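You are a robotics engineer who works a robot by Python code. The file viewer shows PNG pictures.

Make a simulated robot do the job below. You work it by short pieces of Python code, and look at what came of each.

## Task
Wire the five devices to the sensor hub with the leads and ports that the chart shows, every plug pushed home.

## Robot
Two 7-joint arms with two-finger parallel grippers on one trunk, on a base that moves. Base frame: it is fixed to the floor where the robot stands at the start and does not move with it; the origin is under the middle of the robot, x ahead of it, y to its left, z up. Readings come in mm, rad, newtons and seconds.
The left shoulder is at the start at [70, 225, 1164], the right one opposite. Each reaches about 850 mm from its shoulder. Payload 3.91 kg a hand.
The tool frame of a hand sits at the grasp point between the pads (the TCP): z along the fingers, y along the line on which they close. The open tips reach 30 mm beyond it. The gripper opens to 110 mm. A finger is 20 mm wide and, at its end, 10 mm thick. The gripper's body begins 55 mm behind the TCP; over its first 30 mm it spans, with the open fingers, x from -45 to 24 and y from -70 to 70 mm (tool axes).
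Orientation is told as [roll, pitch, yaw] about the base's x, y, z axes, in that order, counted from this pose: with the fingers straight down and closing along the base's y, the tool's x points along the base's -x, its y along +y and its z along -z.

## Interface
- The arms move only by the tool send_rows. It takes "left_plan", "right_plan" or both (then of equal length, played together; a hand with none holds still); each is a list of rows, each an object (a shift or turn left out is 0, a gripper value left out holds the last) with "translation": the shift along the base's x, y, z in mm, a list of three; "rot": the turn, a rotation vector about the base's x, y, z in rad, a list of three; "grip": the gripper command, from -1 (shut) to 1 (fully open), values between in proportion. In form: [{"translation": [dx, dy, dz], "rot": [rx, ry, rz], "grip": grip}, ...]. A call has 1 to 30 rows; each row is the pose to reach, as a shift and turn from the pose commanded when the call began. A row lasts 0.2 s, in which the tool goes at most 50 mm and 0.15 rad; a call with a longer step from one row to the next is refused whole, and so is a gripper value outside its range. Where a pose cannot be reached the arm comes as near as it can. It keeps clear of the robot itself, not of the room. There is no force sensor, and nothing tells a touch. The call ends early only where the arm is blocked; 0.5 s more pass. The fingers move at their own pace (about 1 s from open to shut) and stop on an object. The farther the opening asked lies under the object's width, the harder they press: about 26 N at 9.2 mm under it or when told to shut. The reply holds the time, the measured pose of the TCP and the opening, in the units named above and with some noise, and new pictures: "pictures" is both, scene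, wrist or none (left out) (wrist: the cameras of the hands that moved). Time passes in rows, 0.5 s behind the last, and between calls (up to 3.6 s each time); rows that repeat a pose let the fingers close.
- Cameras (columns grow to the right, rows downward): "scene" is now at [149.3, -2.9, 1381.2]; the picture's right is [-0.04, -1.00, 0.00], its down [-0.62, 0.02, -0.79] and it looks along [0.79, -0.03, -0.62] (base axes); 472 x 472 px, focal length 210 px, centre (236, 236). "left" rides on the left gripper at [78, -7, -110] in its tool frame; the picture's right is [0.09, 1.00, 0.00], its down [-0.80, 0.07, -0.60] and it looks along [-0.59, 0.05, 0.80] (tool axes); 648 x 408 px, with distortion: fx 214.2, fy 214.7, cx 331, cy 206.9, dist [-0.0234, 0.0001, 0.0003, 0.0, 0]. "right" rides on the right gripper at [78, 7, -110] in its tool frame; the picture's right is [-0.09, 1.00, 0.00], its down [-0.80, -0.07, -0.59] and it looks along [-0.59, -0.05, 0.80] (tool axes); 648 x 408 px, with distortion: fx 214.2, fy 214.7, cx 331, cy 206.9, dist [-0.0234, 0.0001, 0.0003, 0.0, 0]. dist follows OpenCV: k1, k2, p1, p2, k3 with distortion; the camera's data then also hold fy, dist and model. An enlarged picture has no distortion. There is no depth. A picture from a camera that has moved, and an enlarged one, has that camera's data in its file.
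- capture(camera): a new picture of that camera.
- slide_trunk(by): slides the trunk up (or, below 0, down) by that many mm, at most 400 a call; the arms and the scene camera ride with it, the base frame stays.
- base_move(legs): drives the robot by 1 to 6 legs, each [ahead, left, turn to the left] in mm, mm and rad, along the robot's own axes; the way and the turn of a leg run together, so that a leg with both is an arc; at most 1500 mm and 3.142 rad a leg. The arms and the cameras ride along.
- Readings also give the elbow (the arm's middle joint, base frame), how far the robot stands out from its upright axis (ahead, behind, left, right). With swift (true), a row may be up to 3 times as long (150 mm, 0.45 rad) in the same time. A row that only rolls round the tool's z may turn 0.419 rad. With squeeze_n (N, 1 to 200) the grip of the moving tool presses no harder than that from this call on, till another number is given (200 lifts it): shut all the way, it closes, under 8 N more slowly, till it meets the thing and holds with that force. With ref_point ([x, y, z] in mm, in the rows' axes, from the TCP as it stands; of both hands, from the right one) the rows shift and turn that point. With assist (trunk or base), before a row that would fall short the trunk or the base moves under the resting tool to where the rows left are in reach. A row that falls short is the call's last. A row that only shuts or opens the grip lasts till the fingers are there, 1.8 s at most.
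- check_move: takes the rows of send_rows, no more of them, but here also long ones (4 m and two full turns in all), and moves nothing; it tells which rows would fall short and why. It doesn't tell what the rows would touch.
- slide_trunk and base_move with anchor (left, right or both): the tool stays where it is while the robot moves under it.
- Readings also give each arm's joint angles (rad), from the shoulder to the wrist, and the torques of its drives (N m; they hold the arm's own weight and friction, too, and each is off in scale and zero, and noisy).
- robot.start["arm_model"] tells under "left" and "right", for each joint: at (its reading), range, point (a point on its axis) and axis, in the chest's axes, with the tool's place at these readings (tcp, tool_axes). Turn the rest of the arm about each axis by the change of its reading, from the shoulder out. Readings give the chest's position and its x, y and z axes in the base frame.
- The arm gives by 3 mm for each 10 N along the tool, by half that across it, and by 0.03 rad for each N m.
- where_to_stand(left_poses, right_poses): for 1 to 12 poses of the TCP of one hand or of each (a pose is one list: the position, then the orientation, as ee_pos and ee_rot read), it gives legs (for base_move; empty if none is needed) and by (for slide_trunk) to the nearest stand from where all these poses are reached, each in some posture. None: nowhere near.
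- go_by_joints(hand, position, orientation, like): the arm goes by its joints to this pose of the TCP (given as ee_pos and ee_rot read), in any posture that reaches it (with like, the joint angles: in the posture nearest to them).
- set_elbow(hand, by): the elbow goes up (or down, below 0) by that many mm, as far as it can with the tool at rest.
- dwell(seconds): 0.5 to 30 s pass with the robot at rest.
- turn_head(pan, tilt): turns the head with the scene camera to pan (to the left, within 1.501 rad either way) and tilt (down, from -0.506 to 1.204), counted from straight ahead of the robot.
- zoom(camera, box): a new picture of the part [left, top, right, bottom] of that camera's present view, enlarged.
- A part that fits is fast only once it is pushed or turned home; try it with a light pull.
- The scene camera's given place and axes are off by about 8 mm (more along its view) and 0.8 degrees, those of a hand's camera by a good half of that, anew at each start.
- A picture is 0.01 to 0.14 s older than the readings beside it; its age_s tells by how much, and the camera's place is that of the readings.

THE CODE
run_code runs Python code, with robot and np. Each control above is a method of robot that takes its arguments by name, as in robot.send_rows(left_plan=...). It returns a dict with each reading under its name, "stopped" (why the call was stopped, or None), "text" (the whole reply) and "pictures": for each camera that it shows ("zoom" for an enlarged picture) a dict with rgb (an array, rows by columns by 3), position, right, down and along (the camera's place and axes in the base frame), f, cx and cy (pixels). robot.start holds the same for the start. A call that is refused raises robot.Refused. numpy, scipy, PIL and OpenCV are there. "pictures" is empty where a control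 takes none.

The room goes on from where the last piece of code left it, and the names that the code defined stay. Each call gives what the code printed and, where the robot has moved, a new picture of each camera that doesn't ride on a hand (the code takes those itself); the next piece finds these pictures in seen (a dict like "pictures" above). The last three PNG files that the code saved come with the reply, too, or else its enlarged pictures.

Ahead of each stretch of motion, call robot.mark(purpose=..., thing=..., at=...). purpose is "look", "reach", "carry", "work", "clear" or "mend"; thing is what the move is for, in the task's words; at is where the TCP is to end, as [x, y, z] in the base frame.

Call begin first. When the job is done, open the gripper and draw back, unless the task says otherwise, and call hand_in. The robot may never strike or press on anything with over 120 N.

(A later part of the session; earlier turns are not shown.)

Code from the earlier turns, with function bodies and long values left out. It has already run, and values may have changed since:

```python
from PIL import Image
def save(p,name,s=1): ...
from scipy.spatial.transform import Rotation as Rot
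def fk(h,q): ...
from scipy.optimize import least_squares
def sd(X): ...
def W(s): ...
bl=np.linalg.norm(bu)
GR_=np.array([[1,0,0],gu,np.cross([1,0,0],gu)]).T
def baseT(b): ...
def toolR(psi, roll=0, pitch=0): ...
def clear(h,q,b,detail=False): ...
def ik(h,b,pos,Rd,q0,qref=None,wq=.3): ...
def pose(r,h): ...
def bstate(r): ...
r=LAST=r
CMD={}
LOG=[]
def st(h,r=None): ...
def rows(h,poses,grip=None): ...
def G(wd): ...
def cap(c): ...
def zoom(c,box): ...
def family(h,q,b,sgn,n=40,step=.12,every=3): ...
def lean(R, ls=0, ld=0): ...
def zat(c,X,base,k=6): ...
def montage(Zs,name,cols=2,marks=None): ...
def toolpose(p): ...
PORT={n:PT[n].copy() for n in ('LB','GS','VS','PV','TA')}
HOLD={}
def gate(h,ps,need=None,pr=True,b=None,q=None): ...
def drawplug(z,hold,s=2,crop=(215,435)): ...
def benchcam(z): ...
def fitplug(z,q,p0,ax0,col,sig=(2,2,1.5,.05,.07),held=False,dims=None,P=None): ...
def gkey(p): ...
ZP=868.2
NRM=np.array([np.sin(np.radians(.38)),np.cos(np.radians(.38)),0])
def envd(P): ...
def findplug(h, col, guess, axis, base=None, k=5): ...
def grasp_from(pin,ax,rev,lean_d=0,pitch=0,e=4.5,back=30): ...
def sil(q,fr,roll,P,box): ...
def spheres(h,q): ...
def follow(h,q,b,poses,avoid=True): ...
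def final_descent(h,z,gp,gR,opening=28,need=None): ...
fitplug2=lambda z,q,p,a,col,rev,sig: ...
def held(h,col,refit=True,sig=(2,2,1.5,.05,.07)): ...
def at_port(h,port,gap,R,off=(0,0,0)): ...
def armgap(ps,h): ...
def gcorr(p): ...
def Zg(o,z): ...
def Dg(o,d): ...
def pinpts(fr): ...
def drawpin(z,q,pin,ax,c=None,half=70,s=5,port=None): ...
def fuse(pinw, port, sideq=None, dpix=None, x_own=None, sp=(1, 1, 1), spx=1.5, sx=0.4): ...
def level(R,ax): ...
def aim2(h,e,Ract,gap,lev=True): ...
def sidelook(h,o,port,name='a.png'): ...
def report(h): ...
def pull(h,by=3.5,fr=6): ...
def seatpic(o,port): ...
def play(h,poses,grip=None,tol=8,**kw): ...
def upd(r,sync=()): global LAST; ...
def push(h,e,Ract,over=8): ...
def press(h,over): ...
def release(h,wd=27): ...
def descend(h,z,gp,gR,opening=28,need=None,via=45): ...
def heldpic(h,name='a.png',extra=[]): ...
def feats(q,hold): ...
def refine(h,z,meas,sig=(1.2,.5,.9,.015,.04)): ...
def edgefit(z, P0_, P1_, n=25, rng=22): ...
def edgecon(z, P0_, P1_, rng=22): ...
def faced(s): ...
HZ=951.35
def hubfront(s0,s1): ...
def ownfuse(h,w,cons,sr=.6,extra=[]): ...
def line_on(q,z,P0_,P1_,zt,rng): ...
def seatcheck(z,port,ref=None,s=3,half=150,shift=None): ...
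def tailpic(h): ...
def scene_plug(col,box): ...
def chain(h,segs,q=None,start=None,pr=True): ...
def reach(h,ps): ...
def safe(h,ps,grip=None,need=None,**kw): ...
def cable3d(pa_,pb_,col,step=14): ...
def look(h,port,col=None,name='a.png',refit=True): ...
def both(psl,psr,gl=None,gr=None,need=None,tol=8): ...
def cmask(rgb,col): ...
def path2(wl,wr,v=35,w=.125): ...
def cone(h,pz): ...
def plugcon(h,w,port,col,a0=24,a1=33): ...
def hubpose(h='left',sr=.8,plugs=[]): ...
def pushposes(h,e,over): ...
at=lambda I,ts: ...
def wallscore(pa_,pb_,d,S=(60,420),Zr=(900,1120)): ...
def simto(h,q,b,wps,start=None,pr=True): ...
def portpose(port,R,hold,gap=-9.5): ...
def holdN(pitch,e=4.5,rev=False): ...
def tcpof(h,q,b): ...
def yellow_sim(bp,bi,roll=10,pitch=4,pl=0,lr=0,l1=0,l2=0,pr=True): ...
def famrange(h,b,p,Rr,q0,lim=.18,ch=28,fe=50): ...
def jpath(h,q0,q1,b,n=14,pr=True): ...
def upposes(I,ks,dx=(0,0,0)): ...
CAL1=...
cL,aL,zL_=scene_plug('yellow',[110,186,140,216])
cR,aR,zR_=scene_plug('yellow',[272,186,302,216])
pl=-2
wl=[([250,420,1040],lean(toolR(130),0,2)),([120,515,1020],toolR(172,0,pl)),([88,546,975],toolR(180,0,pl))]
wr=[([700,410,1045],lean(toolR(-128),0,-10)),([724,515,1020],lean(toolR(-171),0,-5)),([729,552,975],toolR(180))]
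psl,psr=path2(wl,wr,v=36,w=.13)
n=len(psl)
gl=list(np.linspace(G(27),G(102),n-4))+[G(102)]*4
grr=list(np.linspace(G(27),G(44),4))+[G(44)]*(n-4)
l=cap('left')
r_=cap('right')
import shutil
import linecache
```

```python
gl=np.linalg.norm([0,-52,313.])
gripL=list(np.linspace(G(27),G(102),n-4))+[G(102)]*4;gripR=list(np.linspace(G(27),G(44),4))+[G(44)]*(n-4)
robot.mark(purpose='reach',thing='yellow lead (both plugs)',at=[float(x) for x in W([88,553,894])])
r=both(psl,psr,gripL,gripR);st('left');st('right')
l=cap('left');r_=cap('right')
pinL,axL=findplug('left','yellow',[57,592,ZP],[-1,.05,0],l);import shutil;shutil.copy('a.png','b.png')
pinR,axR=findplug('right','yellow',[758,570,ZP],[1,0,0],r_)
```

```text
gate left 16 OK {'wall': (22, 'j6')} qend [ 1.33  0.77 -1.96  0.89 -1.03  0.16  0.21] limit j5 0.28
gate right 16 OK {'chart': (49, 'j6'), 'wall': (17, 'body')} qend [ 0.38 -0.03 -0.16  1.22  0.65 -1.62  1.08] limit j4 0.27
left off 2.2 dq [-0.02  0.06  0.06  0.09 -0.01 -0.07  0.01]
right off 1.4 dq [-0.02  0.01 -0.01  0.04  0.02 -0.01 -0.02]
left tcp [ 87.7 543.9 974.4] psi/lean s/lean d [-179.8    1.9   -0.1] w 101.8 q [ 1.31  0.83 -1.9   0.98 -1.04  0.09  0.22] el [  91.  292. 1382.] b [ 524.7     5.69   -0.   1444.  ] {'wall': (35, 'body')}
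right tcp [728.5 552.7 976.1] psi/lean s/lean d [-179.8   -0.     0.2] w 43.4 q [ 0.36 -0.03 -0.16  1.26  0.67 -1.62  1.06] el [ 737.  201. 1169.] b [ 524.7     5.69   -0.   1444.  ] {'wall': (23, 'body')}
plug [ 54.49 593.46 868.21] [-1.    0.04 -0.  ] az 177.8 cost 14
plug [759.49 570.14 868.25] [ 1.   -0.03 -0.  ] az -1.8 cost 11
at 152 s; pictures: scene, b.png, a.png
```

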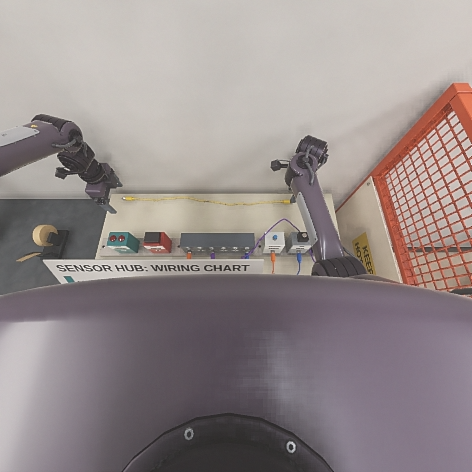

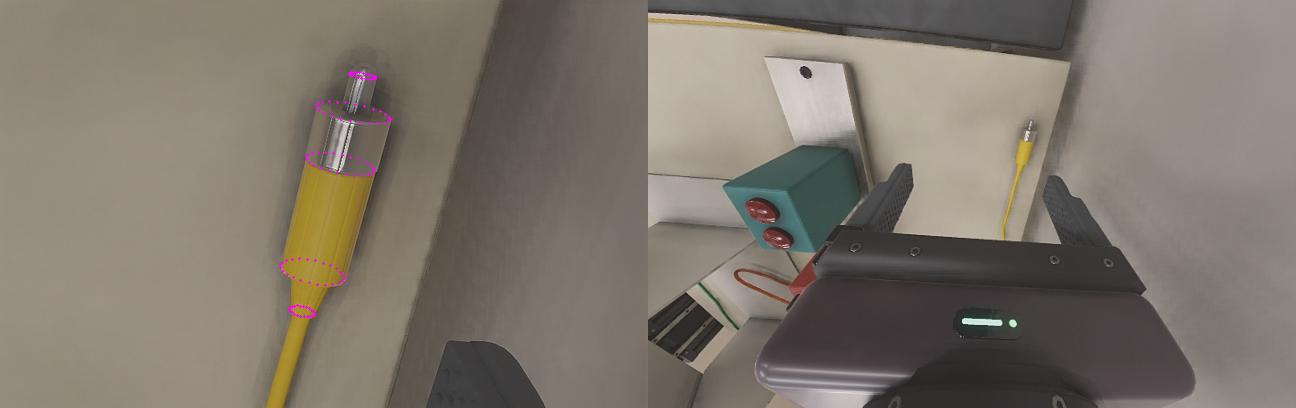

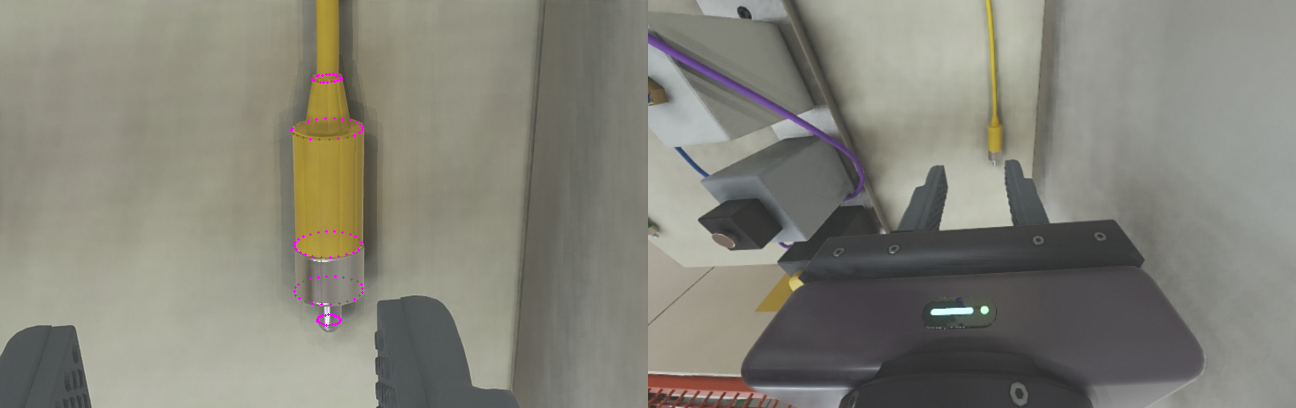

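```python
q=benchcam(l);zb=zat('left',[85,617,860],l,4);E=line_on(benchcam(zb),zb,[40,617,860],[120,617,860],860,14);print('back edge',np.median(E[:,1]))
CAL2=dict(w=l,LB=zat('left',[131,378,950],l,4))
gRl=toolR(180,0,pl);gpl=np.array([86.5,552.5,ZP])-gRl[:,2]*25.2
gRr=toolR(180);gpr=np.array([729.3,560.5,ZP])-gRr[:,2]*25.2
for h,z in(('left',l),('right',r_)):
    t=(toolpose(z)[0]+pose(LAST,h)[0]+CMD[h][0])/3;print(h,toolpose(z)[0],pose(LAST,h)[0],CMD[h][0]);CMD[h]=(t,CMD[h][1])
psl,psr=path2([(gpl+[0,-.5,45],gRl),(gpl+[0,0,22],gRl)],[(gpr+[0,-.5,45],gRr),(gpr+[0,0,22],gRr)],v=25)
r=both(psl,psr);st('left');st('right')
l=cap('left');r_=cap('right')
zs=[zat('left',[80,598,875],l,4),zat('right',[729,575,875],r_,4)]
montage(zs+[l,r_],'a.png')
for h,z in(('left',l),('right',r_)): print(h,toolpose(z)[0],pose(LAST,h)[0],CMD[h][0])
o=fitplug(zs[0],benchcam(zs[0]),pinL,axL,'yellow',sig=(3,3,.3,.1,.004));print(o[0],o[1]);oL=o
o=fitplug(zs[1],benchcam(zs[1]),pinR,axR,'yellow',sig=(3,3,.3,.1,.004));print(o[0],o[1]);oR=o
```

```text
back edge 619.4652197837955
left [ 86.25 544.3  975.67] [ 87.74 543.95 974.4 ] [ 88. 546. 975.]
right [729.44 551.89 975.82] [728.5  552.65 976.1 ] [729. 552. 975.]
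gate left 5 OK {'wall': (16, 'j6')} qend [ 1.16  0.57 -1.96  0.53 -0.94  0.27  0.13] limit j5 0.43
gate right 5 OK {'wall': (9, 'body')} qend [ 0.43 -0.11 -0.01  0.97  0.57 -1.39  1.07] limit j2 0.29
left off 1.9 dq [ 0.04  0.09 -0.02  0.18  0.02 -0.05  0.07]
right off 1.8 dq [-0.03  0.01 -0.01  0.06  0.02 -0.03 -0.02]
left tcp [ 88.7 551.2 915.6] psi/lean s/lean d [180.    1.9   0.2] w 101.8 q [ 1.2   0.66 -1.98  0.71 -0.92  0.21  0.2 ] el [ 132.  311. 1345.] b [ 524.7     5.69   -0.   1442.7 ] {'wall': (26, 'j6')}
right tcp [729.7 558.7 915.6] psi/lean s/lean d [-179.8   -0.     0.2] w 43.4 q [ 0.4  -0.11 -0.03  1.04  0.59 -1.41  1.05] el [ 715.  210. 1177.] b [ 524.7     5.69   -0.   1442.7 ] {'wall': (15, 'body')}
left [ 88.66 552.56 915.57] [ 88.73 551.22 915.6 ] [ 87.38 552.5  915.38]
right [730.65 560.21 915.02] [729.7  558.72 915.6 ] [729.3 560.5 915.4]
[ 55.35 594.28 868.27] [-1.    0.04 -0.  ]
[759.02 571.19 868.06] [ 1.   -0.03 -0.  ]
at 154 s; pictures: scene, a.png
```

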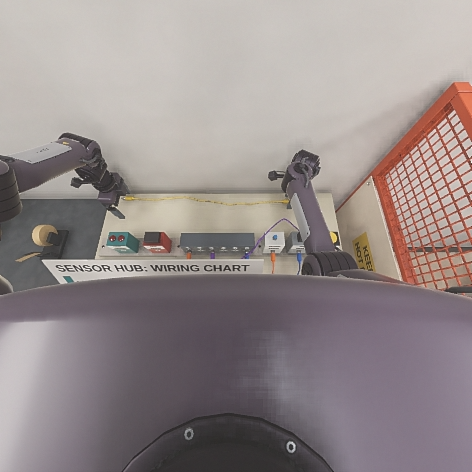

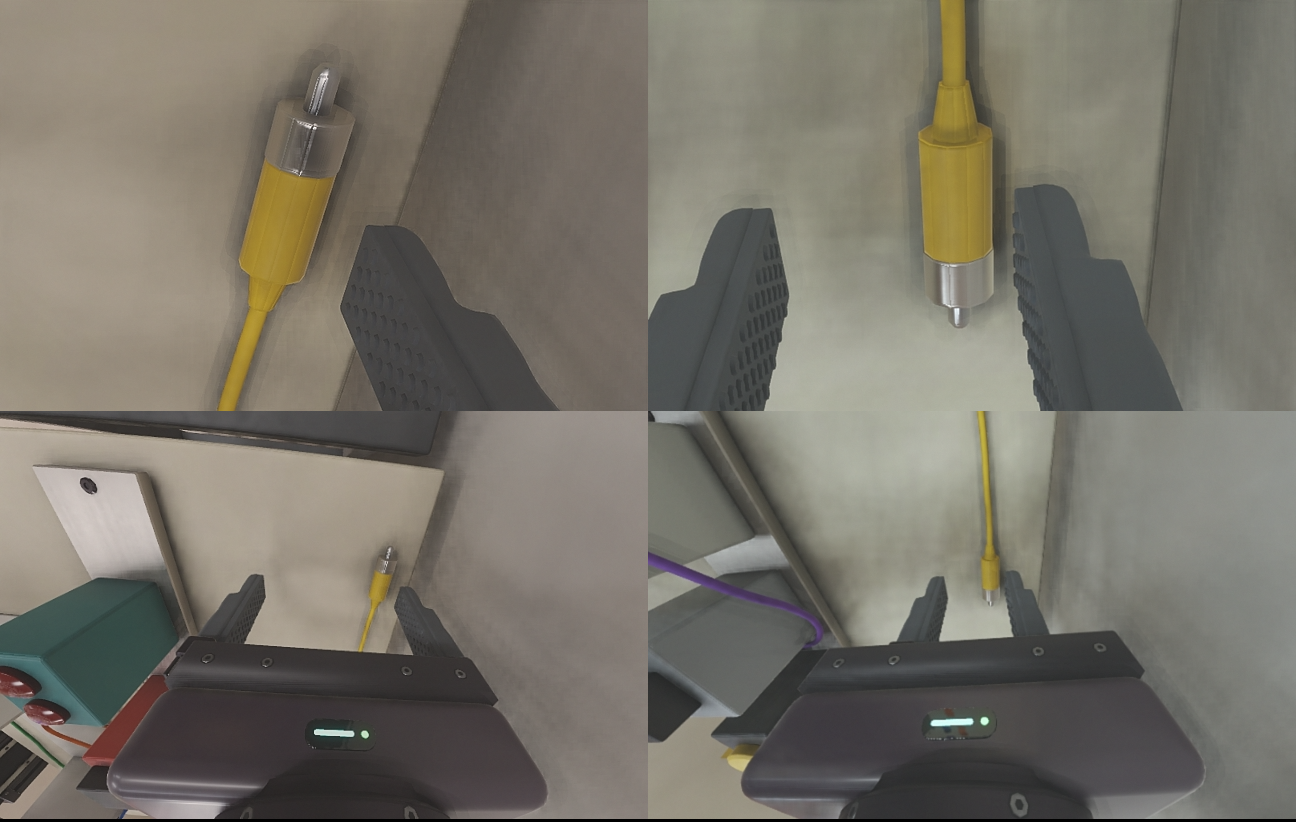

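```python
gpl2=gpl+[-1,1,0];gpr2=gpr+[-1.3,1.2,0]
psl=[(gpl2+[0,0,k],gRl) for k in (17,8,2,0)];psr=[(gpr2+[0,0,k],gRr) for k in (17,8,2,0)]
r=both(psl,psr)
r=robot.send_rows(left_plan=rows('left',psl[-1:],-1),right_plan=rows('right',psr[-1:],-1));upd(r);st('left');st('right')
HOLD['left']=holdN(pl,4.8,True);HOLD['right']=holdN(0,4.8)
l=cap('left');r_=cap('right')
zl,ol=held('left','yellow',False,sig=(4,2,1.5,.05,.07));zr,or_=held('right','yellow',True)
Image.fromarray(np.hstack([drawplug(zl,ol[:2]),drawplug(zr,HOLD['right']),np.vstack([l['rgb'],r_['rgb'],np.zeros((6,648,3),np.uint8)])])).save('a.png')
```

```text
gate left 4 OK {'chart': (57, 'el'), 'wall': (15, 'j6')} qend [ 1.1   0.46 -2.07  0.35 -0.87  0.41  0.17] limit j4 0.31
gate right 4 OK {'wall': (7, 'body')} qend [ 0.46 -0.13  0.03  0.88  0.53 -1.31  1.08] limit j2 0.27
left off 1.4 dq [ 0.04  0.11  0.07  0.2  -0.01 -0.13  0.01]
right off 1.8 dq [-0.03  0.   -0.01  0.06  0.02 -0.02 -0.02]
left tcp [ 86.3 554.3 894. ] psi/lean s/lean d [-179.9    2.2    0.4] w 13.2 q [ 1.13  0.56 -2.    0.54 -0.89  0.29  0.18] el [ 157.  318. 1323.] b [ 524.7     5.69   -0.   1442.7 ] {'chart': (64, 'el'), 'wall': (24, 'j6')}
right tcp [729.9 561.7 892.6] psi/lean s/lean d [-179.9    0.4    0.3] w 13.6 q [ 0.43 -0.13  0.03  0.93  0.54 -1.33  1.06] el [ 713.  220. 1177.] b [ 524.7     5.69   -0.   1442.7 ] {'wall': (13, 'body')}
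plug [26.67  0.26 29.45] [1.   0.01 0.08] pitch 4.4 shift [-3.17 -0.06 -2.05 -0.01 -0.04  0.27] 39 [0.46 0.08 0.67 0.01 0.01 0.05]
plug [-29.1    0.08  23.22] [-1.    0.    0.01] pitch 0.4 shift [-0.9  -0.06  2.17  0.   -0.01  0.09] 13 [0.2  0.08 0.35 0.01 0.02 0.03]
at 157 s; pictures: scene, a.png
```

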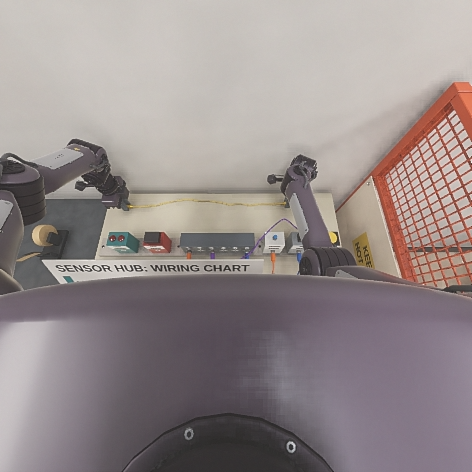

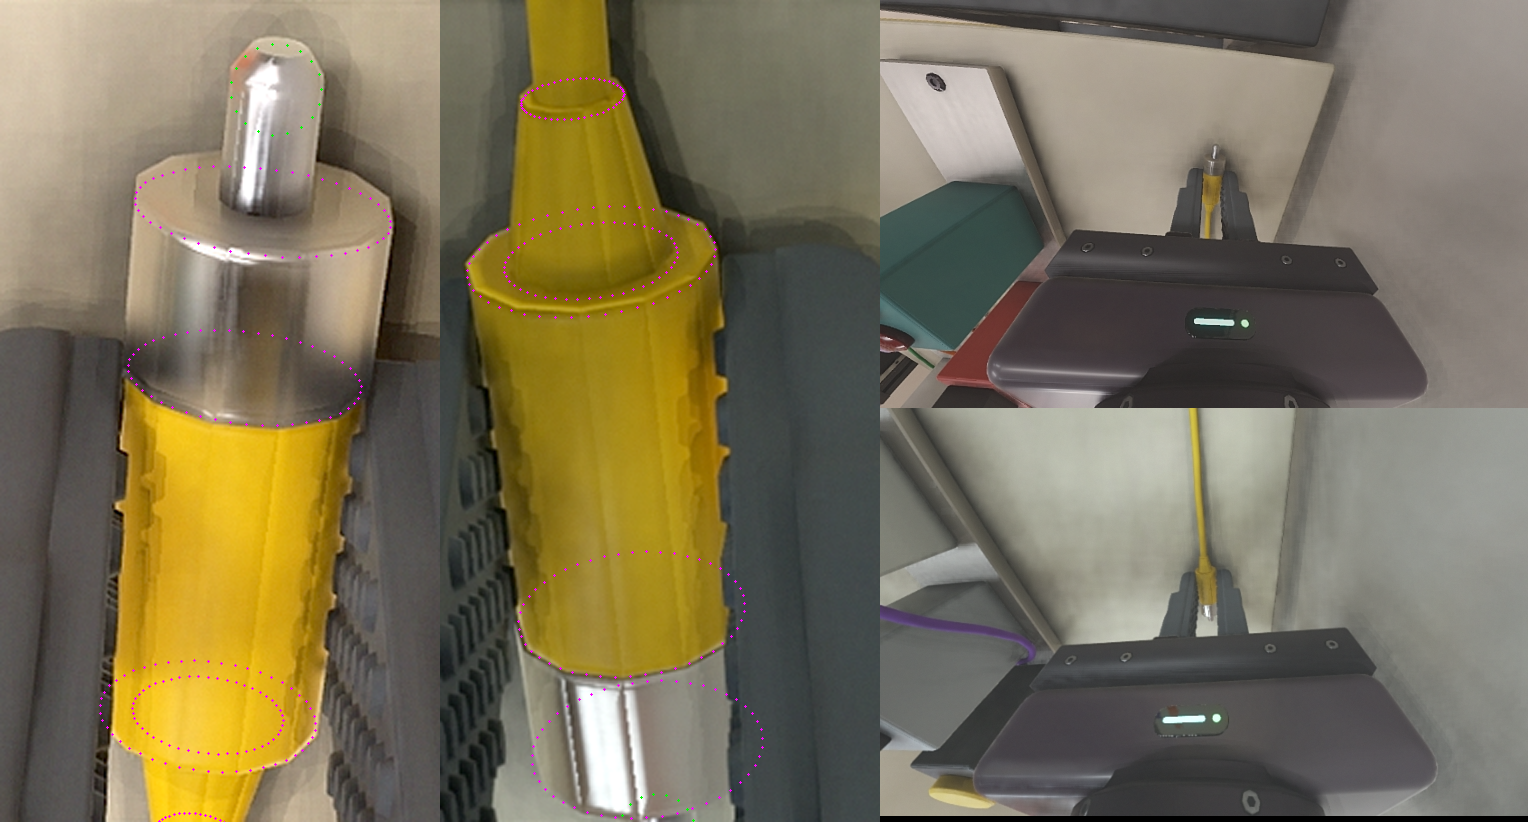

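```python
HOLD['left']=(np.array([27.5,0.2,26.8]),np.array([.9993,0,.038]))
refine('left',zl,np.array([37,263,428,772,134,393.]),sig=(2,.5,.8,.015,.02));COL={'left':'yellow','right':'yellow'}
print(HOLD)
pitch,roll=0,14
wl=[([87,548,935],toolR(180,0,pl)),([90,500,1035],lean(toolR(180,0,pl),0,-3)),([90,440,1055],lean(toolR(180,0,pl),-2,-4)),([90,345,1050],lean(toolR(180,0,pl),-3,-2)),([112,297,1022],lean(toolR(128,0,pl),-8,0))]
wr=[([727,555,935],toolR(180)),([724,512,1035],lean(toolR(180),0,-8)),([724,460,1055],lean(toolR(180),2,-12)),([721,380,1050],lean(toolR(180),5,-13)),([660,340,1022],lean(toolR(228),6,-9))]
psl,psr=path2(wl,wr,v=32,w=.125);print(len(psl))
print([round(np.linalg.norm(cone('left',a)-cone('right',c))) for a,c in [(CMD['left'],CMD['right'])]+list(zip(psl,psr))])
okl,Ql,_=gate('left',psl);okr,Qr,_=gate('right',psr);b=bstate(LAST);R,t=baseT(b)
print([(R@fk('right',q)[0][3]+t).round().tolist() for q in Qr[::3]])
Rr=lean(toolR(-90.4,0,pitch),roll,0);pR,_=at_port('right','H5' and PORT['H5'],6,Rr)
qh,e,c=ik('right',b,pR+[4,0,55],Rr,np.array([-.2,.1,-.55,1.85,-.6,-1.5,1.15]))
for sg in(1,-1):
    for q in family('right',qh,b,sg,12,.12,0)[::2]:
        print(sg,q,(R@fk('right',q)[0][3]+t).round(),tcpof('right',q,b)[0].round(),{k:v for k,v in clear('right',q,b,True).items() if v[0]<60})
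```

```text
hold (array([28.18, -0.04, 26.6 ]), array([ 1.  , -0.  ,  0.03])) pitch 1.8 [ 0.34 -1.88  1.52 -0.45  0.04  0.08]
{'right': (array([-29.1 ,   0.08,  23.22]), array([-1.  ,  0.  ,  0.01])), 'left': (array([28.18, -0.04, 26.6 ]), array([ 1.  , -0.  ,  0.03]))}
20
[595, 595, 594, 593, 591, 589, 588, 587, 586, 585, 584, 583, 575, 565, 555, 546, 538, 530, 522, 517, 515]
gate left 20 OK {'chart': (38, 'j6'), 'wall': (16, 'j6')} qend [ 1.37  1.67 -1.98  1.99 -0.95 -0.11 -0.66] limit j5 0.35
gate right 20 OK {'chart': (46, 'cam'), 'wall': (9, 'body')} qend [-0.38  0.16 -0.42  2.18  0.61 -1.59  0.57] limit j6 0.27
[[713.0, 221.0, 1183.0], [739.0, 178.0, 1161.0], [781.0, 128.0, 1149.0], [793.0, 50.0, 1146.0], [785.0, 5.0, 1153.0], [784.0, -9.0, 1156.0], [788.0, -17.0, 1159.0]]
1 [-0.28 -0.26 -0.16  1.86 -1.23 -1.62  1.32] [ 671.   13. 1160.] [529. 317. 987.] {'chart': (26, 'cam'), 'gus': (30, 'cam')}
1 [-0.26 -0.3  -0.11  1.82 -1.41 -1.65  1.45] [ 659.   22. 1162.] [529. 317. 987.] {'chart': (26, 'cam'), 'gus': (30, 'cam')}
1 [-0.23 -0.37 -0.04  1.79 -1.59 -1.69  1.56] [ 641.   30. 1166.] [529. 317. 987.] {'chart': (26, 'cam'), 'gus': (30, 'cam')}
1 [-0.21 -0.46  0.05  1.75 -1.76 -1.77  1.62] [ 616.   38. 1176.] [529. 317. 987.] {'chart': (15, 'fa'), 'gus': (30, 'cam')}
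1 [-0.2  -0.58  0.16  1.72 -1.89 -1.88  1.63] [ 588.   46. 1192.] [529. 317. 987.] {'chart': (-1, 'fa'), 'gus': (30, 'cam')}
1 [-0.17 -0.7   0.29  1.7  -1.99 -1.99  1.6 ] [ 560.   56. 1211.] [529. 317. 987.] {'chart': (-15, 'fa'), 'gus': (30, 'cam')}
-1 [-0.31 -0.22 -0.2   1.88 -1.05 -1.6   1.18] [ 681.    5. 1159.] [529. 317. 987.] {'chart': (26, 'cam'), 'gus': (30, 'cam')}
-1 [-0.33 -0.19 -0.25  1.91 -0.86 -1.59  1.04] [ 689.   -3. 1159.] [529. 317. 987.] {'chart': (26, 'cam'), 'gus': (30, 'cam')}
-1 [-0.35 -0.16 -0.29  1.93 -0.68 -1.58  0.9 ] [ 697.   -8. 1159.] [529. 317. 987.] {'chart': (26, 'cam'), 'gus': (30, 'cam')}
-1 [-0.36 -0.13 -0.34  1.94 -0.49 -1.57  0.77] [ 704.  -13. 1159.] [529. 317. 987.] {'chart': (23, 'fa'), 'gus': (30, 'cam')}
-1 [-0.37 -0.11 -0.39  1.95 -0.3  -1.57  0.63] [ 710.  -15. 1159.] [529. 317. 987.] {'chart': (14, 'j5'), 'gus': (30, 'cam')}
-1 [-0.37 -0.09 -0.44  1.96 -0.11 -1.57  0.49] [ 715.  -15. 1158.] [529. 317. 987.] {'chart': (4, 'j5'), 'gus': (30, 'cam')}
at 157 s; pictures: none, as the robot has not moved
```

```python
def ikfix(h,b,p,Rd,j,val,q0):
    R,t=baseT(b);idx=[i for i in range(7) if i!=j]
    def full(x): q=np.zeros(7);q[idx]=x;q[j]=val;return q
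    def f(x): P,A,tcp,Rt,_=fk(h,full(x));return np.r_[R@tcp+t-p,200*Rot.from_matrix(R@Rt@Rd.T).as_rotvec()]
    s=least_squares(f,np.array(q0)[idx]);return full(s.x),np.linalg.norm(s.fun)
for roll,ld in((14,0),(20,0),(20,-4)):
  Rr=lean(toolR(-90.4,0,-ld),roll,0);pR,_=at_port('right',PORT['H5'],6,Rr)
  for dz in(50,0):
    print('roll',roll,'ld',ld,'dz',dz)
    for j3 in(-.4,-.55,-.7,-.85,-1.,-1.2,-1.4):
        q,e=ikfix('right',b,pR+[0,0,dz],Rr,2,j3,[0,.3,j3,1.8,-.7,-1.2,1.5])
        print('  ',q,'e%.1f'%e,(R@fk('right',q)[0][3]+t).round(),{k:v for k,v in clear('right',q,b,True).items() if v[0]<70})
```

```text
roll 14 ld 0 dz 50
   [ 0.02 -0.01 -0.4   1.71 -1.85 -1.33  2.27] e0.0 [ 740.  101. 1144.] {'chart': (27, 'cam'), 'gus': (25, 'cam'), 'dev': (68, 'body')}
   [ 0.1   0.13 -0.55  1.74 -1.71 -1.2   2.3 ] e0.0 [ 779.  122. 1148.] {'chart': (27, 'cam'), 'gus': (25, 'cam'), 'dev': (68, 'body')}
   [ 0.2   0.24 -0.7   1.76 -1.6  -1.07  2.36] e0.0 [ 810.  147. 1158.] {'chart': (27, 'cam'), 'gus': (25, 'cam'), 'dev': (68, 'body')}
   [ 0.3   0.33 -0.85  1.78 -1.51 -0.96  2.42] e0.0 [ 835.  174. 1172.] {'chart': (27, 'cam'), 'gus': (25, 'cam'), 'dev': (68, 'body')}
   [ 0.42  0.4  -1.    1.8  -1.43 -0.86  2.48] e0.0 [ 853.  200. 1190.] {'chart': (27, 'cam'), 'gus': (25, 'cam'), 'dev': (68, 'body')}
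   [ 0.58  0.47 -1.2   1.82 -1.32 -0.75  2.56] e0.0 [ 869.  233. 1217.] {'chart': (27, 'cam'), 'gus': (25, 'cam'), 'dev': (68, 'body'), 'fence': (66, 'el')}
   [ 0.75  0.5  -1.4   1.84 -1.22 -0.64  2.64] e0.0 [ 876.  264. 1247.] {'chart': (27, 'cam'), 'gus': (25, 'cam'), 'dev': (68, 'body'), 'fence': (61, 'el')}
roll 14 ld 0 dz 0
   [-0.16  0.05 -0.4   1.71 -1.04 -1.33  1.45] e0.0 [ 757.   45. 1144.] {'chart': (52, 'cam'), 'gus': (24, 'cam'), 'dev': (22, 'body')}
   [-0.02  0.17 -0.55  1.68 -1.22 -1.2   1.79] e0.0 [ 792.   87. 1146.] {'chart': (52, 'cam'), 'gus': (24, 'cam'), 'dev': (22, 'body')}
   [ 0.1   0.27 -0.7   1.67 -1.24 -1.09  1.97] e0.0 [ 818.  119. 1154.] {'chart': (52, 'cam'), 'gus': (24, 'cam'), 'dev': (22, 'body')}
   [ 0.21  0.35 -0.85  1.68 -1.22 -0.98  2.1 ] e0.0 [ 838.  149. 1165.] {'chart': (52, 'cam'), 'gus': (24, 'cam'), 'dev': (22, 'body')}
   [ 0.33  0.41 -1.    1.68 -1.19 -0.89  2.2 ] e0.0 [ 853.  176. 1180.] {'chart': (52, 'cam'), 'gus': (24, 'cam'), 'dev': (22, 'body')}
   [ 0.49  0.46 -1.2   1.69 -1.13 -0.78  2.32] e0.0 [ 866.  211. 1202.] {'chart': (52, 'cam'), 'gus': (24, 'cam'), 'dev': (22, 'body'), 'fence': (68, 'el')}
   [ 0.65  0.48 -1.4   1.71 -1.06 -0.68  2.43] e0.0 [ 872.  243. 1227.] {'chart': (52, 'cam'), 'gus': (24, 'cam'), 'dev': (22, 'body'), 'fence': (64, 'el')}
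roll 20 ld 0 dz 50
   [-0.03  0.11 -0.4   1.79 -1.59 -1.16  2.03] e0.0 [ 774.   85. 1144.] {'chart': (29, 'cam'), 'gus': (40, 'cam'), 'dev': (59, 'body')}
   [ 0.06  0.24 -0.55  1.81 -1.5  -1.04  2.12] e0.0 [ 811.  110. 1151.] {'chart': (29, 'cam'), 'gus': (40, 'cam'), 'dev': (59, 'body')}
   [ 0.16  0.35 -0.7   1.82 -1.41 -0.93  2.2 ] e0.0 [ 841.  136. 1163.] {'chart': (29, 'cam'), 'gus': (40, 'cam'), 'dev': (59, 'body')}
   [ 0.27  0.44 -0.85  1.84 -1.33 -0.84  2.27] e0.0 [ 864.  163. 1179.] {'chart': (29, 'cam'), 'gus': (40, 'cam'), 'dev': (59, 'body'), 'fence': (66, 'el')}
   [ 0.39  0.5  -1.    1.85 -1.25 -0.75  2.34] e0.0 [ 880.  188. 1197.] {'chart': (29, 'cam'), 'gus': (40, 'cam'), 'dev': (59, 'body'), 'fence': (52, 'el')}
   [ 0.56  0.56 -1.2   1.87 -1.16 -0.66  2.43] e0.0 [ 895.  220. 1223.] {'chart': (29, 'cam'), 'gus': (40, 'cam'), 'dev': (59, 'body'), 'fence': (40, 'el')}
   [ 0.72  0.59 -1.4   1.88 -1.06 -0.57  2.51] e0.0 [ 901.  249. 1251.] {'chart': (29, 'cam'), 'gus': (40, 'cam'), 'dev': (59, 'body'), 'fence': (35, 'el')}
roll 20 ld 0 dz 0
   [-0.13  0.12 -0.4   1.71 -1.15 -1.15  1.57] e0.0 [ 779.   54. 1144.] {'chart': (54, 'cam'), 'gus': (39, 'cam'), 'dev': (17, 'body')}
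   [-0.03  0.25 -0.55  1.7  -1.17 -1.04  1.75] e0.0 [ 813.   84. 1149.] {'chart': (54, 'cam'), 'gus': (39, 'cam'), 'dev': (17, 'body')}
   [ 0.08  0.35 -0.7   1.71 -1.15 -0.94  1.89] e0.0 [ 840.  113. 1159.] {'chart': (54, 'cam'), 'gus': (39, 'cam'), 'dev': (17, 'body')}
   [ 0.19  0.43 -0.85  1.71 -1.11 -0.85  2.  ] e0.0 [ 860.  141. 1171.] {'chart': (54, 'cam'), 'gus': (39, 'cam'), 'dev': (17, 'body'), 'fence': (69, 'el')}
   [ 0.31  0.49 -1.    1.72 -1.06 -0.77  2.1 ] e0.0 [ 875.  167. 1186.] {'chart': (54, 'cam'), 'gus': (39, 'cam'), 'dev': (17, 'body'), 'fence': (56, 'el')}
   [ 0.46  0.54 -1.2   1.73 -0.99 -0.67  2.22] e0.0 [ 888.  200. 1208.] {'chart': (54, 'cam'), 'gus': (39, 'cam'), 'dev': (17, 'body'), 'fence': (46, 'el')}
   [ 0.62  0.57 -1.4   1.74 -0.92 -0.59  2.32] e0.0 [ 895.  231. 1231.] {'chart': (54, 'cam'), 'gus': (39, 'cam'), 'dev': (17, 'body'), 'fence': (42, 'el')}
roll 20 ld -4 dz 50
   [-0.13  0.13 -0.4   1.87 -1.33 -1.21  1.79] e0.0 [ 780.   53. 1145.] {'chart': (25, 'cam'), 'gus': (36, 'cam'), 'dev': (60, 'body')}
   [-0.02  0.26 -0.55  1.87 -1.31 -1.09  1.96] e0.0 [ 819.   86. 1151.] {'chart': (25, 'cam'), 'gus': (36, 'cam'), 'dev': (60, 'body')}
   [ 0.09  0.38 -0.7   1.88 -1.27 -0.99  2.08] e0.0 [ 848.  117. 1162.] {'chart': (25, 'cam'), 'gus': (36, 'cam'), 'dev': (60, 'body')}
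   [ 0.21  0.46 -0.85  1.89 -1.21 -0.91  2.18] e0.0 [ 870.  146. 1177.] {'chart': (25, 'cam'), 'gus': (36, 'cam'), 'dev': (60, 'body'), 'fence': (60, 'el')}
   [ 0.34  0.53 -1.    1.9  -1.15 -0.83  2.27] e0.0 [ 887.  174. 1194.] {'chart': (25, 'cam'), 'gus': (36, 'cam'), 'dev': (60, 'body'), 'fence': (45, 'el')}
   [ 0.51  0.58 -1.2   1.91 -1.07 -0.75  2.38] e0.0 [ 900.  208. 1219.] {'chart': (25, 'cam'), 'gus': (36, 'cam'), 'dev': (60, 'body'), 'fence': (34, 'el')}
   [ 0.68  0.61 -1.4   1.92 -0.99 -0.67  2.47] e0.0 [ 906.  239. 1246.] {'chart': (25, 'cam'), 'gus': (36, 'cam'), 'dev': (60, 'body'), 'fence': (31, 'el')}
roll 20 ld -4 dz 0
   [-0.25  0.11 -0.4   1.78 -0.84 -1.17  1.26] e0.0 [ 776.   18. 1149.] {'chart': (49, 'cam'), 'gus': (36, 'cam'), 'dev': (18, 'body')}
   [-0.12  0.26 -0.55  1.77 -0.95 -1.07  1.56] e0.0 [ 817.   58. 1150.] {'chart': (49, 'cam'), 'gus': (36, 'cam'), 'dev': (18, 'body')}
   [ 0.    0.37 -0.7   1.76 -0.97 -0.98  1.75] e0.0 [ 846.   91. 1159.] {'chart': (49, 'cam'), 'gus': (36, 'cam'), 'dev': (18, 'body')}
   [ 0.12  0.45 -0.85  1.76 -0.96 -0.9   1.89] e0.0 [ 867.  122. 1170.] {'chart': (49, 'cam'), 'gus': (36, 'cam'), 'dev': (18, 'body'), 'fence': (63, 'el')}
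   [ 0.25  0.51 -1.    1.77 -0.93 -0.83  2.01] e0.0 [ 882.  151. 1184.] {'chart': (49, 'cam'), 'gus': (36, 'cam'), 'dev': (18, 'body'), 'fence': (50, 'el')}
   [ 0.41  0.56 -1.2   1.78 -0.88 -0.74  2.14] e0.0 [ 895.  186. 1204.] {'chart': (49, 'cam'), 'gus': (36, 'cam'), 'dev': (18, 'body'), 'fence': (40, 'el')}
   [ 0.58  0.59 -1.4   1.78 -0.83 -0.67  2.26] e0.0 [ 900.  220. 1227.] {'chart': (49, 'cam'), 'gus': (36, 'cam'), 'dev': (18, 'body'), 'fence': (37, 'el')}
at 157 s; pictures: none, as the robot has not moved
```

```python
E=[]
for r in LOG:
    if 'right_elbow' in r and 'robot x, y, heading' in r:
        bb=bstate(r);R_,t_=baseT(bb);e=R_.T@(sd(r['right_elbow'])-t_);E.append(np.r_[r['clock'],e,r['right_joint angles']])
E=np.array(E);k=np.argsort(np.hypot(E[:,1],E[:,2]))[:10];print(E[k])
for bb in ([524.7,5.7,0,1442],[560,-20,0,1442],[590,-20,0,1442],[590,20,0,1442]):
  bb=np.array(bb,float);R_,t_=baseT(bb)
  for roll,ld in((5,0),(9,0),(9,-4)):
    Rr=lean(toolR(-90.4,0,-ld),roll,0);pR,_=at_port('right',PORT['H5'],6,Rr)
    for j5 in(-.45,-.75):
        q,e=ikfix('right',bb,pR+[0,0,50],Rr,4,j5,[-.3,0,-.45,1.9,j5,-1.57,1.])
        print(bb[:2],roll,ld,q,'e%.1f'%e,fk('right',q)[0][3].round(),{k:v for k,v in clear('right',q,bb,True).items() if v[0]<60})
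        simto('right',q,bb,[(pR,Rr),(pR+NRM*24,Rr)])
```

```text
[[ 111.1    13.34 -175.77 -292.5    -0.26   -0.17    0.33    2.36    0.55   -1.71    0.2 ]
 [ 110.2    16.23 -186.54 -294.2    -0.24   -0.14    0.28    2.34    0.58   -1.7     0.33]
 [  28.7   -66.13 -181.38 -265.4    -0.54   -0.17    0.24    2.24   -0.84   -1.7     2.1 ]
 [  72.8   -92.51 -175.46 -249.2    -0.64   -0.16    0.18    2.35    0.18   -1.55   -0.26]
 [  74.2   -92.51 -175.46 -249.3    -0.64   -0.16    0.18    2.35    0.18   -1.55   -0.26]
 [  69.8   -91.54 -178.16 -247.9    -0.64   -0.16    0.18    2.35    0.18   -1.55   -0.26]
 [  61.9   -89.01 -179.73 -252.4    -0.63   -0.16    0.19    2.34    0.18   -1.55   -0.26]
 [  64.6   -89.01 -179.73 -252.4    -0.63   -0.16    0.19    2.34    0.18   -1.55   -0.26]
 [  63.8   -89.01 -179.73 -252.4    -0.63   -0.16    0.19    2.34    0.18   -1.55   -0.26]
 [  78.9   -91.97 -178.3  -247.8    -0.64   -0.16    0.18    2.35    0.18   -1.55   -0.26]]
[524.7   5.7] 5 0 [-0.23 -0.   -0.53  1.88 -0.45 -1.66  0.97] e0.0 [  17. -215. -296.] {'chart': (12, 'fa'), 'gus': (4, 'cam')}
right 5 NO err 0.0 q [-0.13  0.02 -0.53  1.69 -0.44 -1.52  0.98] el [ 745.   53. 1143.] lim j6 0.37 {'chart': (14, 'fa'), 'gus': (2, 'cam'), 'dev': (25, 'body')}
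[524.7   5.7] 5 0 [-0.22 -0.06 -0.45  1.86 -0.75 -1.67  1.18] e0.0 [  18. -198. -295.] {'chart': (20, 'fa'), 'gus': (4, 'cam')}
right 5 NO err 0.0 q [-0.1   0.01 -0.49  1.66 -0.72 -1.51  1.22] el [ 744.   63. 1142.] lim j2 0.36 {'chart': (23, 'fa'), 'gus': (2, 'cam'), 'dev': (25, 'body')}
[524.7   5.7] 9 0 [-0.28 -0.04 -0.46  1.91 -0.45 -1.61  0.89] e0.0 [   0. -204. -292.] {'chart': (16, 'fa'), 'gus': (14, 'cam')}
right 5 OK err 0.0 q [-0.19 -0.02 -0.45  1.71 -0.44 -1.47  0.89] el [ 735.   36. 1145.] lim j2 0.37 {'chart': (18, 'fa'), 'gus': (12, 'cam'), 'dev': (21, 'body')}
[524.7   5.7] 9 0 [-0.27 -0.09 -0.38  1.88 -0.75 -1.62  1.1 ] e0.0 [   4. -190. -292.] {'chart': (25, 'fa'), 'gus': (14, 'cam')}
right 5 OK err 0.0 q [-0.15 -0.01 -0.42  1.68 -0.71 -1.46  1.13] el [ 738.   49. 1143.] lim j2 0.33 {'chart': (28, 'fa'), 'gus': (12, 'cam'), 'dev': (21, 'body')}
[524.7   5.7] 9 -4 [-0.27  0.06 -0.53  1.93 -0.45 -1.53  0.99] e0.0 [   4. -233. -294.] {'chart': (13, 'j5'), 'gus': (10, 'cam')}
right 5 NO err 0.0 q [-0.17  0.08 -0.54  1.74 -0.44 -1.39  0.99] el [ 763.   40. 1144.] lim j2 0.47 {'chart': (15, 'j5'), 'gus': (10, 'cam'), 'dev': (20, 'body')}
[524.7   5.7] 9 -4 [-0.25  0.03 -0.47  1.91 -0.75 -1.54  1.22] e0.0 [  11. -224. -295.] {'chart': (22, 'cam'), 'gus': (10, 'cam')}
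right 5 OK err 0.0 q [-0.12  0.1  -0.54  1.71 -0.7  -1.37  1.26] el [ 771.   58. 1143.] lim j2 0.45 {'chart': (26, 'cam'), 'gus': (10, 'cam'), 'dev': (20, 'body')}
[560. -20.] 5 0 [-0.1  -0.07 -0.58  1.74 -0.45 -1.66  1.02] e0.0 [  53. -194. -298.] {'chart': (17, 'j5'), 'gus': (4, 'cam')}
right 5 NO err 0.0 q [-0.01 -0.05 -0.58  1.54 -0.44 -1.51  1.02] el [ 759.   63. 1143.] lim j2 0.34 {'chart': (20, 'fa'), 'gus': (2, 'cam'), 'dev': (25, 'body')}
[560. -20.] 5 0 [-0.1  -0.12 -0.5   1.71 -0.75 -1.67  1.24] e0.0 [  56. -181. -297.] {'chart': (26, 'cam'), 'gus': (4, 'cam')}
right 5 NO err 0.0 q [ 0.03 -0.05 -0.55  1.51 -0.71 -1.5   1.27] el [ 760.   75. 1144.] lim j2 0.30 {'chart': (30, 'fa'), 'gus': (2, 'cam'), 'dev': (25, 'body')}
[560. -20.] 9 0 [-0.16 -0.09 -0.51  1.77 -0.45 -1.61  0.95] e0.0 [  38. -187. -297.] {'chart': (21, 'j5'), 'gus': (14, 'cam')}
right 5 OK err 0.0 q [-0.06 -0.07 -0.51  1.57 -0.44 -1.47  0.95] el [ 753.   48. 1143.] lim j2 0.32 {'chart': (24, 'j5'), 'gus': (12, 'cam'), 'dev': (21, 'body')}
[560. -20.] 9 0 [-0.14 -0.13 -0.44  1.74 -0.75 -1.62  1.18] e0.0 [  43. -177. -295.] {'chart': (26, 'cam'), 'gus': (14, 'cam')}
right 5 OK err 0.0 q [-0.02 -0.06 -0.49  1.54 -0.71 -1.45  1.2 ] el [ 758.   62. 1143.] lim j2 0.29 {'chart': (30, 'cam'), 'gus': (12, 'cam'), 'dev': (21, 'body')}
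[560. -20.] 9 -4 [-0.14 -0.01 -0.59  1.8  -0.45 -1.54  1.04] e0.0 [  42. -213. -299.] {'chart': (17, 'j5'), 'gus': (10, 'cam')}
right 5 OK err 0.0 q [-0.05  0.01 -0.6   1.6  -0.43 -1.4   1.04] el [ 777.   52. 1142.] lim j2 0.41 {'chart': (19, 'j5'), 'gus': (10, 'cam'), 'dev': (20, 'body')}
[560. -20.] 9 -4 [-0.12 -0.03 -0.53  1.77 -0.75 -1.55  1.29] e0.0 [  50. -206. -299.] {'chart': (22, 'cam'), 'gus': (10, 'cam')}
right 5 OK err 0.0 q [ 0.01  0.04 -0.6   1.57 -0.69 -1.37  1.31] el [ 785.   70. 1142.] lim j2 0.39 {'chart': (26, 'cam'), 'gus': (10, 'cam'), 'dev': (20, 'body')}
[590. -20.] 5 0 [-0.05 -0.1  -0.64  1.67 -0.45 -1.65  1.1 ] e0.0 [  69. -183. -297.] {'chart': (22, 'j5'), 'gus': (4, 'cam')}
right 5 NO err 0.0 q [ 0.04 -0.08 -0.65  1.47 -0.44 -1.5   1.09] el [ 778.   79. 1146.] lim j2 0.31 {'chart': (25, 'j5'), 'gus': (2, 'cam'), 'dev': (25, 'body')}
[590. -20.] 5 0 [-0.04 -0.14 -0.57  1.64 -0.75 -1.66  1.32] e0.0 [  73. -172. -296.] {'chart': (26, 'cam'), 'gus': (4, 'cam')}
right 5 NO err 0.0 q [ 0.09 -0.08 -0.62  1.43 -0.71 -1.48  1.34] el [ 779.   93. 1147.] lim j2 0.28 {'chart': (30, 'cam'), 'gus': (2, 'cam'), 'dev': (25, 'body')}
[590. -20.] 9 0 [-0.1  -0.11 -0.59  1.7  -0.45 -1.6   1.03] e0.0 [  54. -181. -297.] {'chart': (26, 'cam'), 'gus': (14, 'cam')}
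right 5 OK err 0.0 q [-0.01 -0.1  -0.58  1.5  -0.44 -1.45  1.02] el [ 776.   65. 1145.] lim j2 0.30 {'chart': (29, 'j5'), 'gus': (12, 'cam'), 'dev': (21, 'body')}
[590. -20.] 9 0 [-0.08 -0.14 -0.52  1.67 -0.75 -1.61  1.26] e0.0 [  61. -172. -296.] {'chart': (26, 'cam'), 'gus': (14, 'cam')}
right 5 OK err 0.0 q [ 0.04 -0.08 -0.57  1.47 -0.7  -1.43  1.28] el [ 780.   80. 1145.] lim j2 0.27 {'chart': (30, 'cam'), 'gus': (12, 'cam'), 'dev': (21, 'body')}
[590. -20.] 9 -4 [-0.07 -0.03 -0.67  1.73 -0.45 -1.54  1.12] e0.0 [  60. -204. -300.] {'chart': (22, 'j5'), 'gus': (10, 'cam')}
right 5 OK err 0.0 q [ 0.01 -0.02 -0.68  1.53 -0.43 -1.39  1.12] el [ 798.   70. 1143.] lim j2 0.38 {'chart': (25, 'j5'), 'gus': (10, 'cam'), 'dev': (20, 'body')}
[590. -20.] 9 -4 [-0.05 -0.05 -0.62  1.7  -0.75 -1.54  1.37] e0.0 [  70. -199. -299.] {'chart': (22, 'cam'), 'gus': (10, 'cam')}
right 5 OK err 0.0 q [ 0.08  0.01 -0.69  1.5  -0.69 -1.36  1.39] el [ 805.   89. 1145.] lim j2 0.37 {'chart': (26, 'cam'), 'gus': (10, 'cam'), 'dev': (20, 'body')}
[590.  20.] 5 0 [-0.12 -0.03 -0.72  1.76 -0.45 -1.65  1.17] e0.0 [  47. -202. -299.] {'chart': (26, 'cam'), 'gus': (4, 'cam')}
right 5 NO err 0.0 q [-0.03 -0.02 -0.72  1.57 -0.44 -1.5   1.16] el [ 795.   96. 1142.] lim j2 0.38 {'chart': (30, 'cam'), 'gus': (2, 'cam'), 'dev': (25, 'body')}
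[590.  20.] 5 0 [-0.12 -0.08 -0.64  1.73 -0.75 -1.66  1.39] e0.0 [  48. -188. -297.] {'chart': (26, 'cam'), 'gus': (4, 'cam')}
right 5 NO err 0.0 q [ 0.01 -0.03 -0.69  1.54 -0.72 -1.49  1.41] el [ 794.  108. 1143.] lim j2 0.33 {'chart': (30, 'cam'), 'gus': (2, 'cam'), 'dev': (25, 'body')}
[590.  20.] 9 0 [-0.17 -0.04 -0.66  1.8  -0.45 -1.6   1.1 ] e0.0 [  31. -201. -297.] {'chart': (26, 'cam'), 'gus': (14, 'cam')}
right 5 OK err 0.0 q [-0.08 -0.03 -0.65  1.6  -0.44 -1.45  1.1 ] el [ 794.   80. 1143.] lim j2 0.37 {'chart': (30, 'cam'), 'gus': (12, 'cam'), 'dev': (21, 'body')}
[590.  20.] 9 0 [-0.16 -0.08 -0.6   1.77 -0.75 -1.6   1.33] e0.0 [  36. -190. -297.] {'chart': (26, 'cam'), 'gus': (14, 'cam')}
right 5 OK err 0.0 q [-0.03 -0.02 -0.64  1.57 -0.71 -1.43  1.35] el [ 797.   96. 1142.] lim j2 0.34 {'chart': (30, 'cam'), 'gus': (12, 'cam'), 'dev': (21, 'body')}
[590.  20.] 9 -4 [-0.13  0.05 -0.75  1.82 -0.45 -1.53  1.21] e0.0 [  43. -226. -299.] {'chart': (22, 'cam'), 'gus': (10, 'cam')}
right 5 OK err 0.0 q [-0.04  0.06 -0.76  1.63 -0.44 -1.39  1.21] el [ 819.   92. 1142.] lim j2 0.46 {'chart': (26, 'cam'), 'gus': (10, 'cam'), 'dev': (20, 'body')}
[590.  20.] 9 -4 [-0.11  0.02 -0.7   1.79 -0.75 -1.53  1.46] e0.0 [  50. -219. -300.] {'chart': (22, 'cam'), 'gus': (10, 'cam')}
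right 5 OK err 0.0 q [ 0.02  0.08 -0.77  1.6  -0.69 -1.36  1.48] el [ 824.  111. 1143.] lim j2 0.44 {'chart': (26, 'cam'), 'gus': (10, 'cam'), 'dev': (20, 'body')}
at 157 s; pictures: none, as the robot has not moved
```

```python
wl=[([87,548,935],toolR(180,0,pl)),([89,505,1035],lean(toolR(180,0,pl),0,-3)),([89,455,1058],lean(toolR(180,0,pl),-2,-4))]
wr=[([728,555,935],toolR(180)),([727,515,1035],lean(toolR(180),0,-8)),([726,470,1058],lean(toolR(180),2,-12))]
psl,psr=path2(wl,wr,v=32,w=.125)
print([round(np.linalg.norm(cone('left',a)-cone('right',c))) for a,c in [(CMD['left'],CMD['right'])]+list(zip(psl,psr))])
robot.mark(purpose='carry',thing='yellow lead',at=[float(x) for x in W([530,318,935])])
r=both(psl,psr);st('left');st('right')
l=cap('left');r_=cap('right');s=cap('scene');zs=zoom('scene',[90,150,330,290])
print(cable3d(zs,r_,'yellow',40).round())
Image.fromarray(np.vstack([l['rgb'],r_['rgb']])).save('b.png');save(zs,'a.png',2)
```

```text
[595, 595, 595, 594, 593, 593, 592, 591, 590, 589]
gate left 9 OK {'wall': (16, 'j6')} qend [ 1.49  1.28 -1.87  1.59 -1.12 -0.05  0.31] limit j5 0.34
gate right 9 OK {'wall': (9, 'body')} qend [ 0.05  0.15 -0.3   1.89  0.82 -1.74  1.08] limit j6 0.27
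left off 1.2 dq [-0.03  0.04  0.05  0.05 -0.02 -0.03  0.02]
right off 1.1 dq [-0.02  0.01  0.    0.03  0.01 -0.   -0.02]
left tcp [  88.5  454.  1058.5] psi/lean s/lean d [-179.7    0.3   -3.8] w 13.2 q [ 1.45  1.31 -1.82  1.64 -1.14 -0.08  0.33] el [  15.  176. 1426.] b [ 524.7     5.69   -0.   1442.8 ] {}
right tcp [ 726.9  470.6 1058.3] psi/lean s/lean d [-179.7    2.1  -12. ] w 13.6 q [ 0.03  0.16 -0.3   1.93  0.83 -1.75  1.07] el [ 789.  102. 1147.] b [ 524.7     5.69   -0.   1442.8 ] {}
[[ 632.  475. 1020.]
 [ 681.  474. 1035.]]
at 160 s; pictures: scene, b.png, a.png
```

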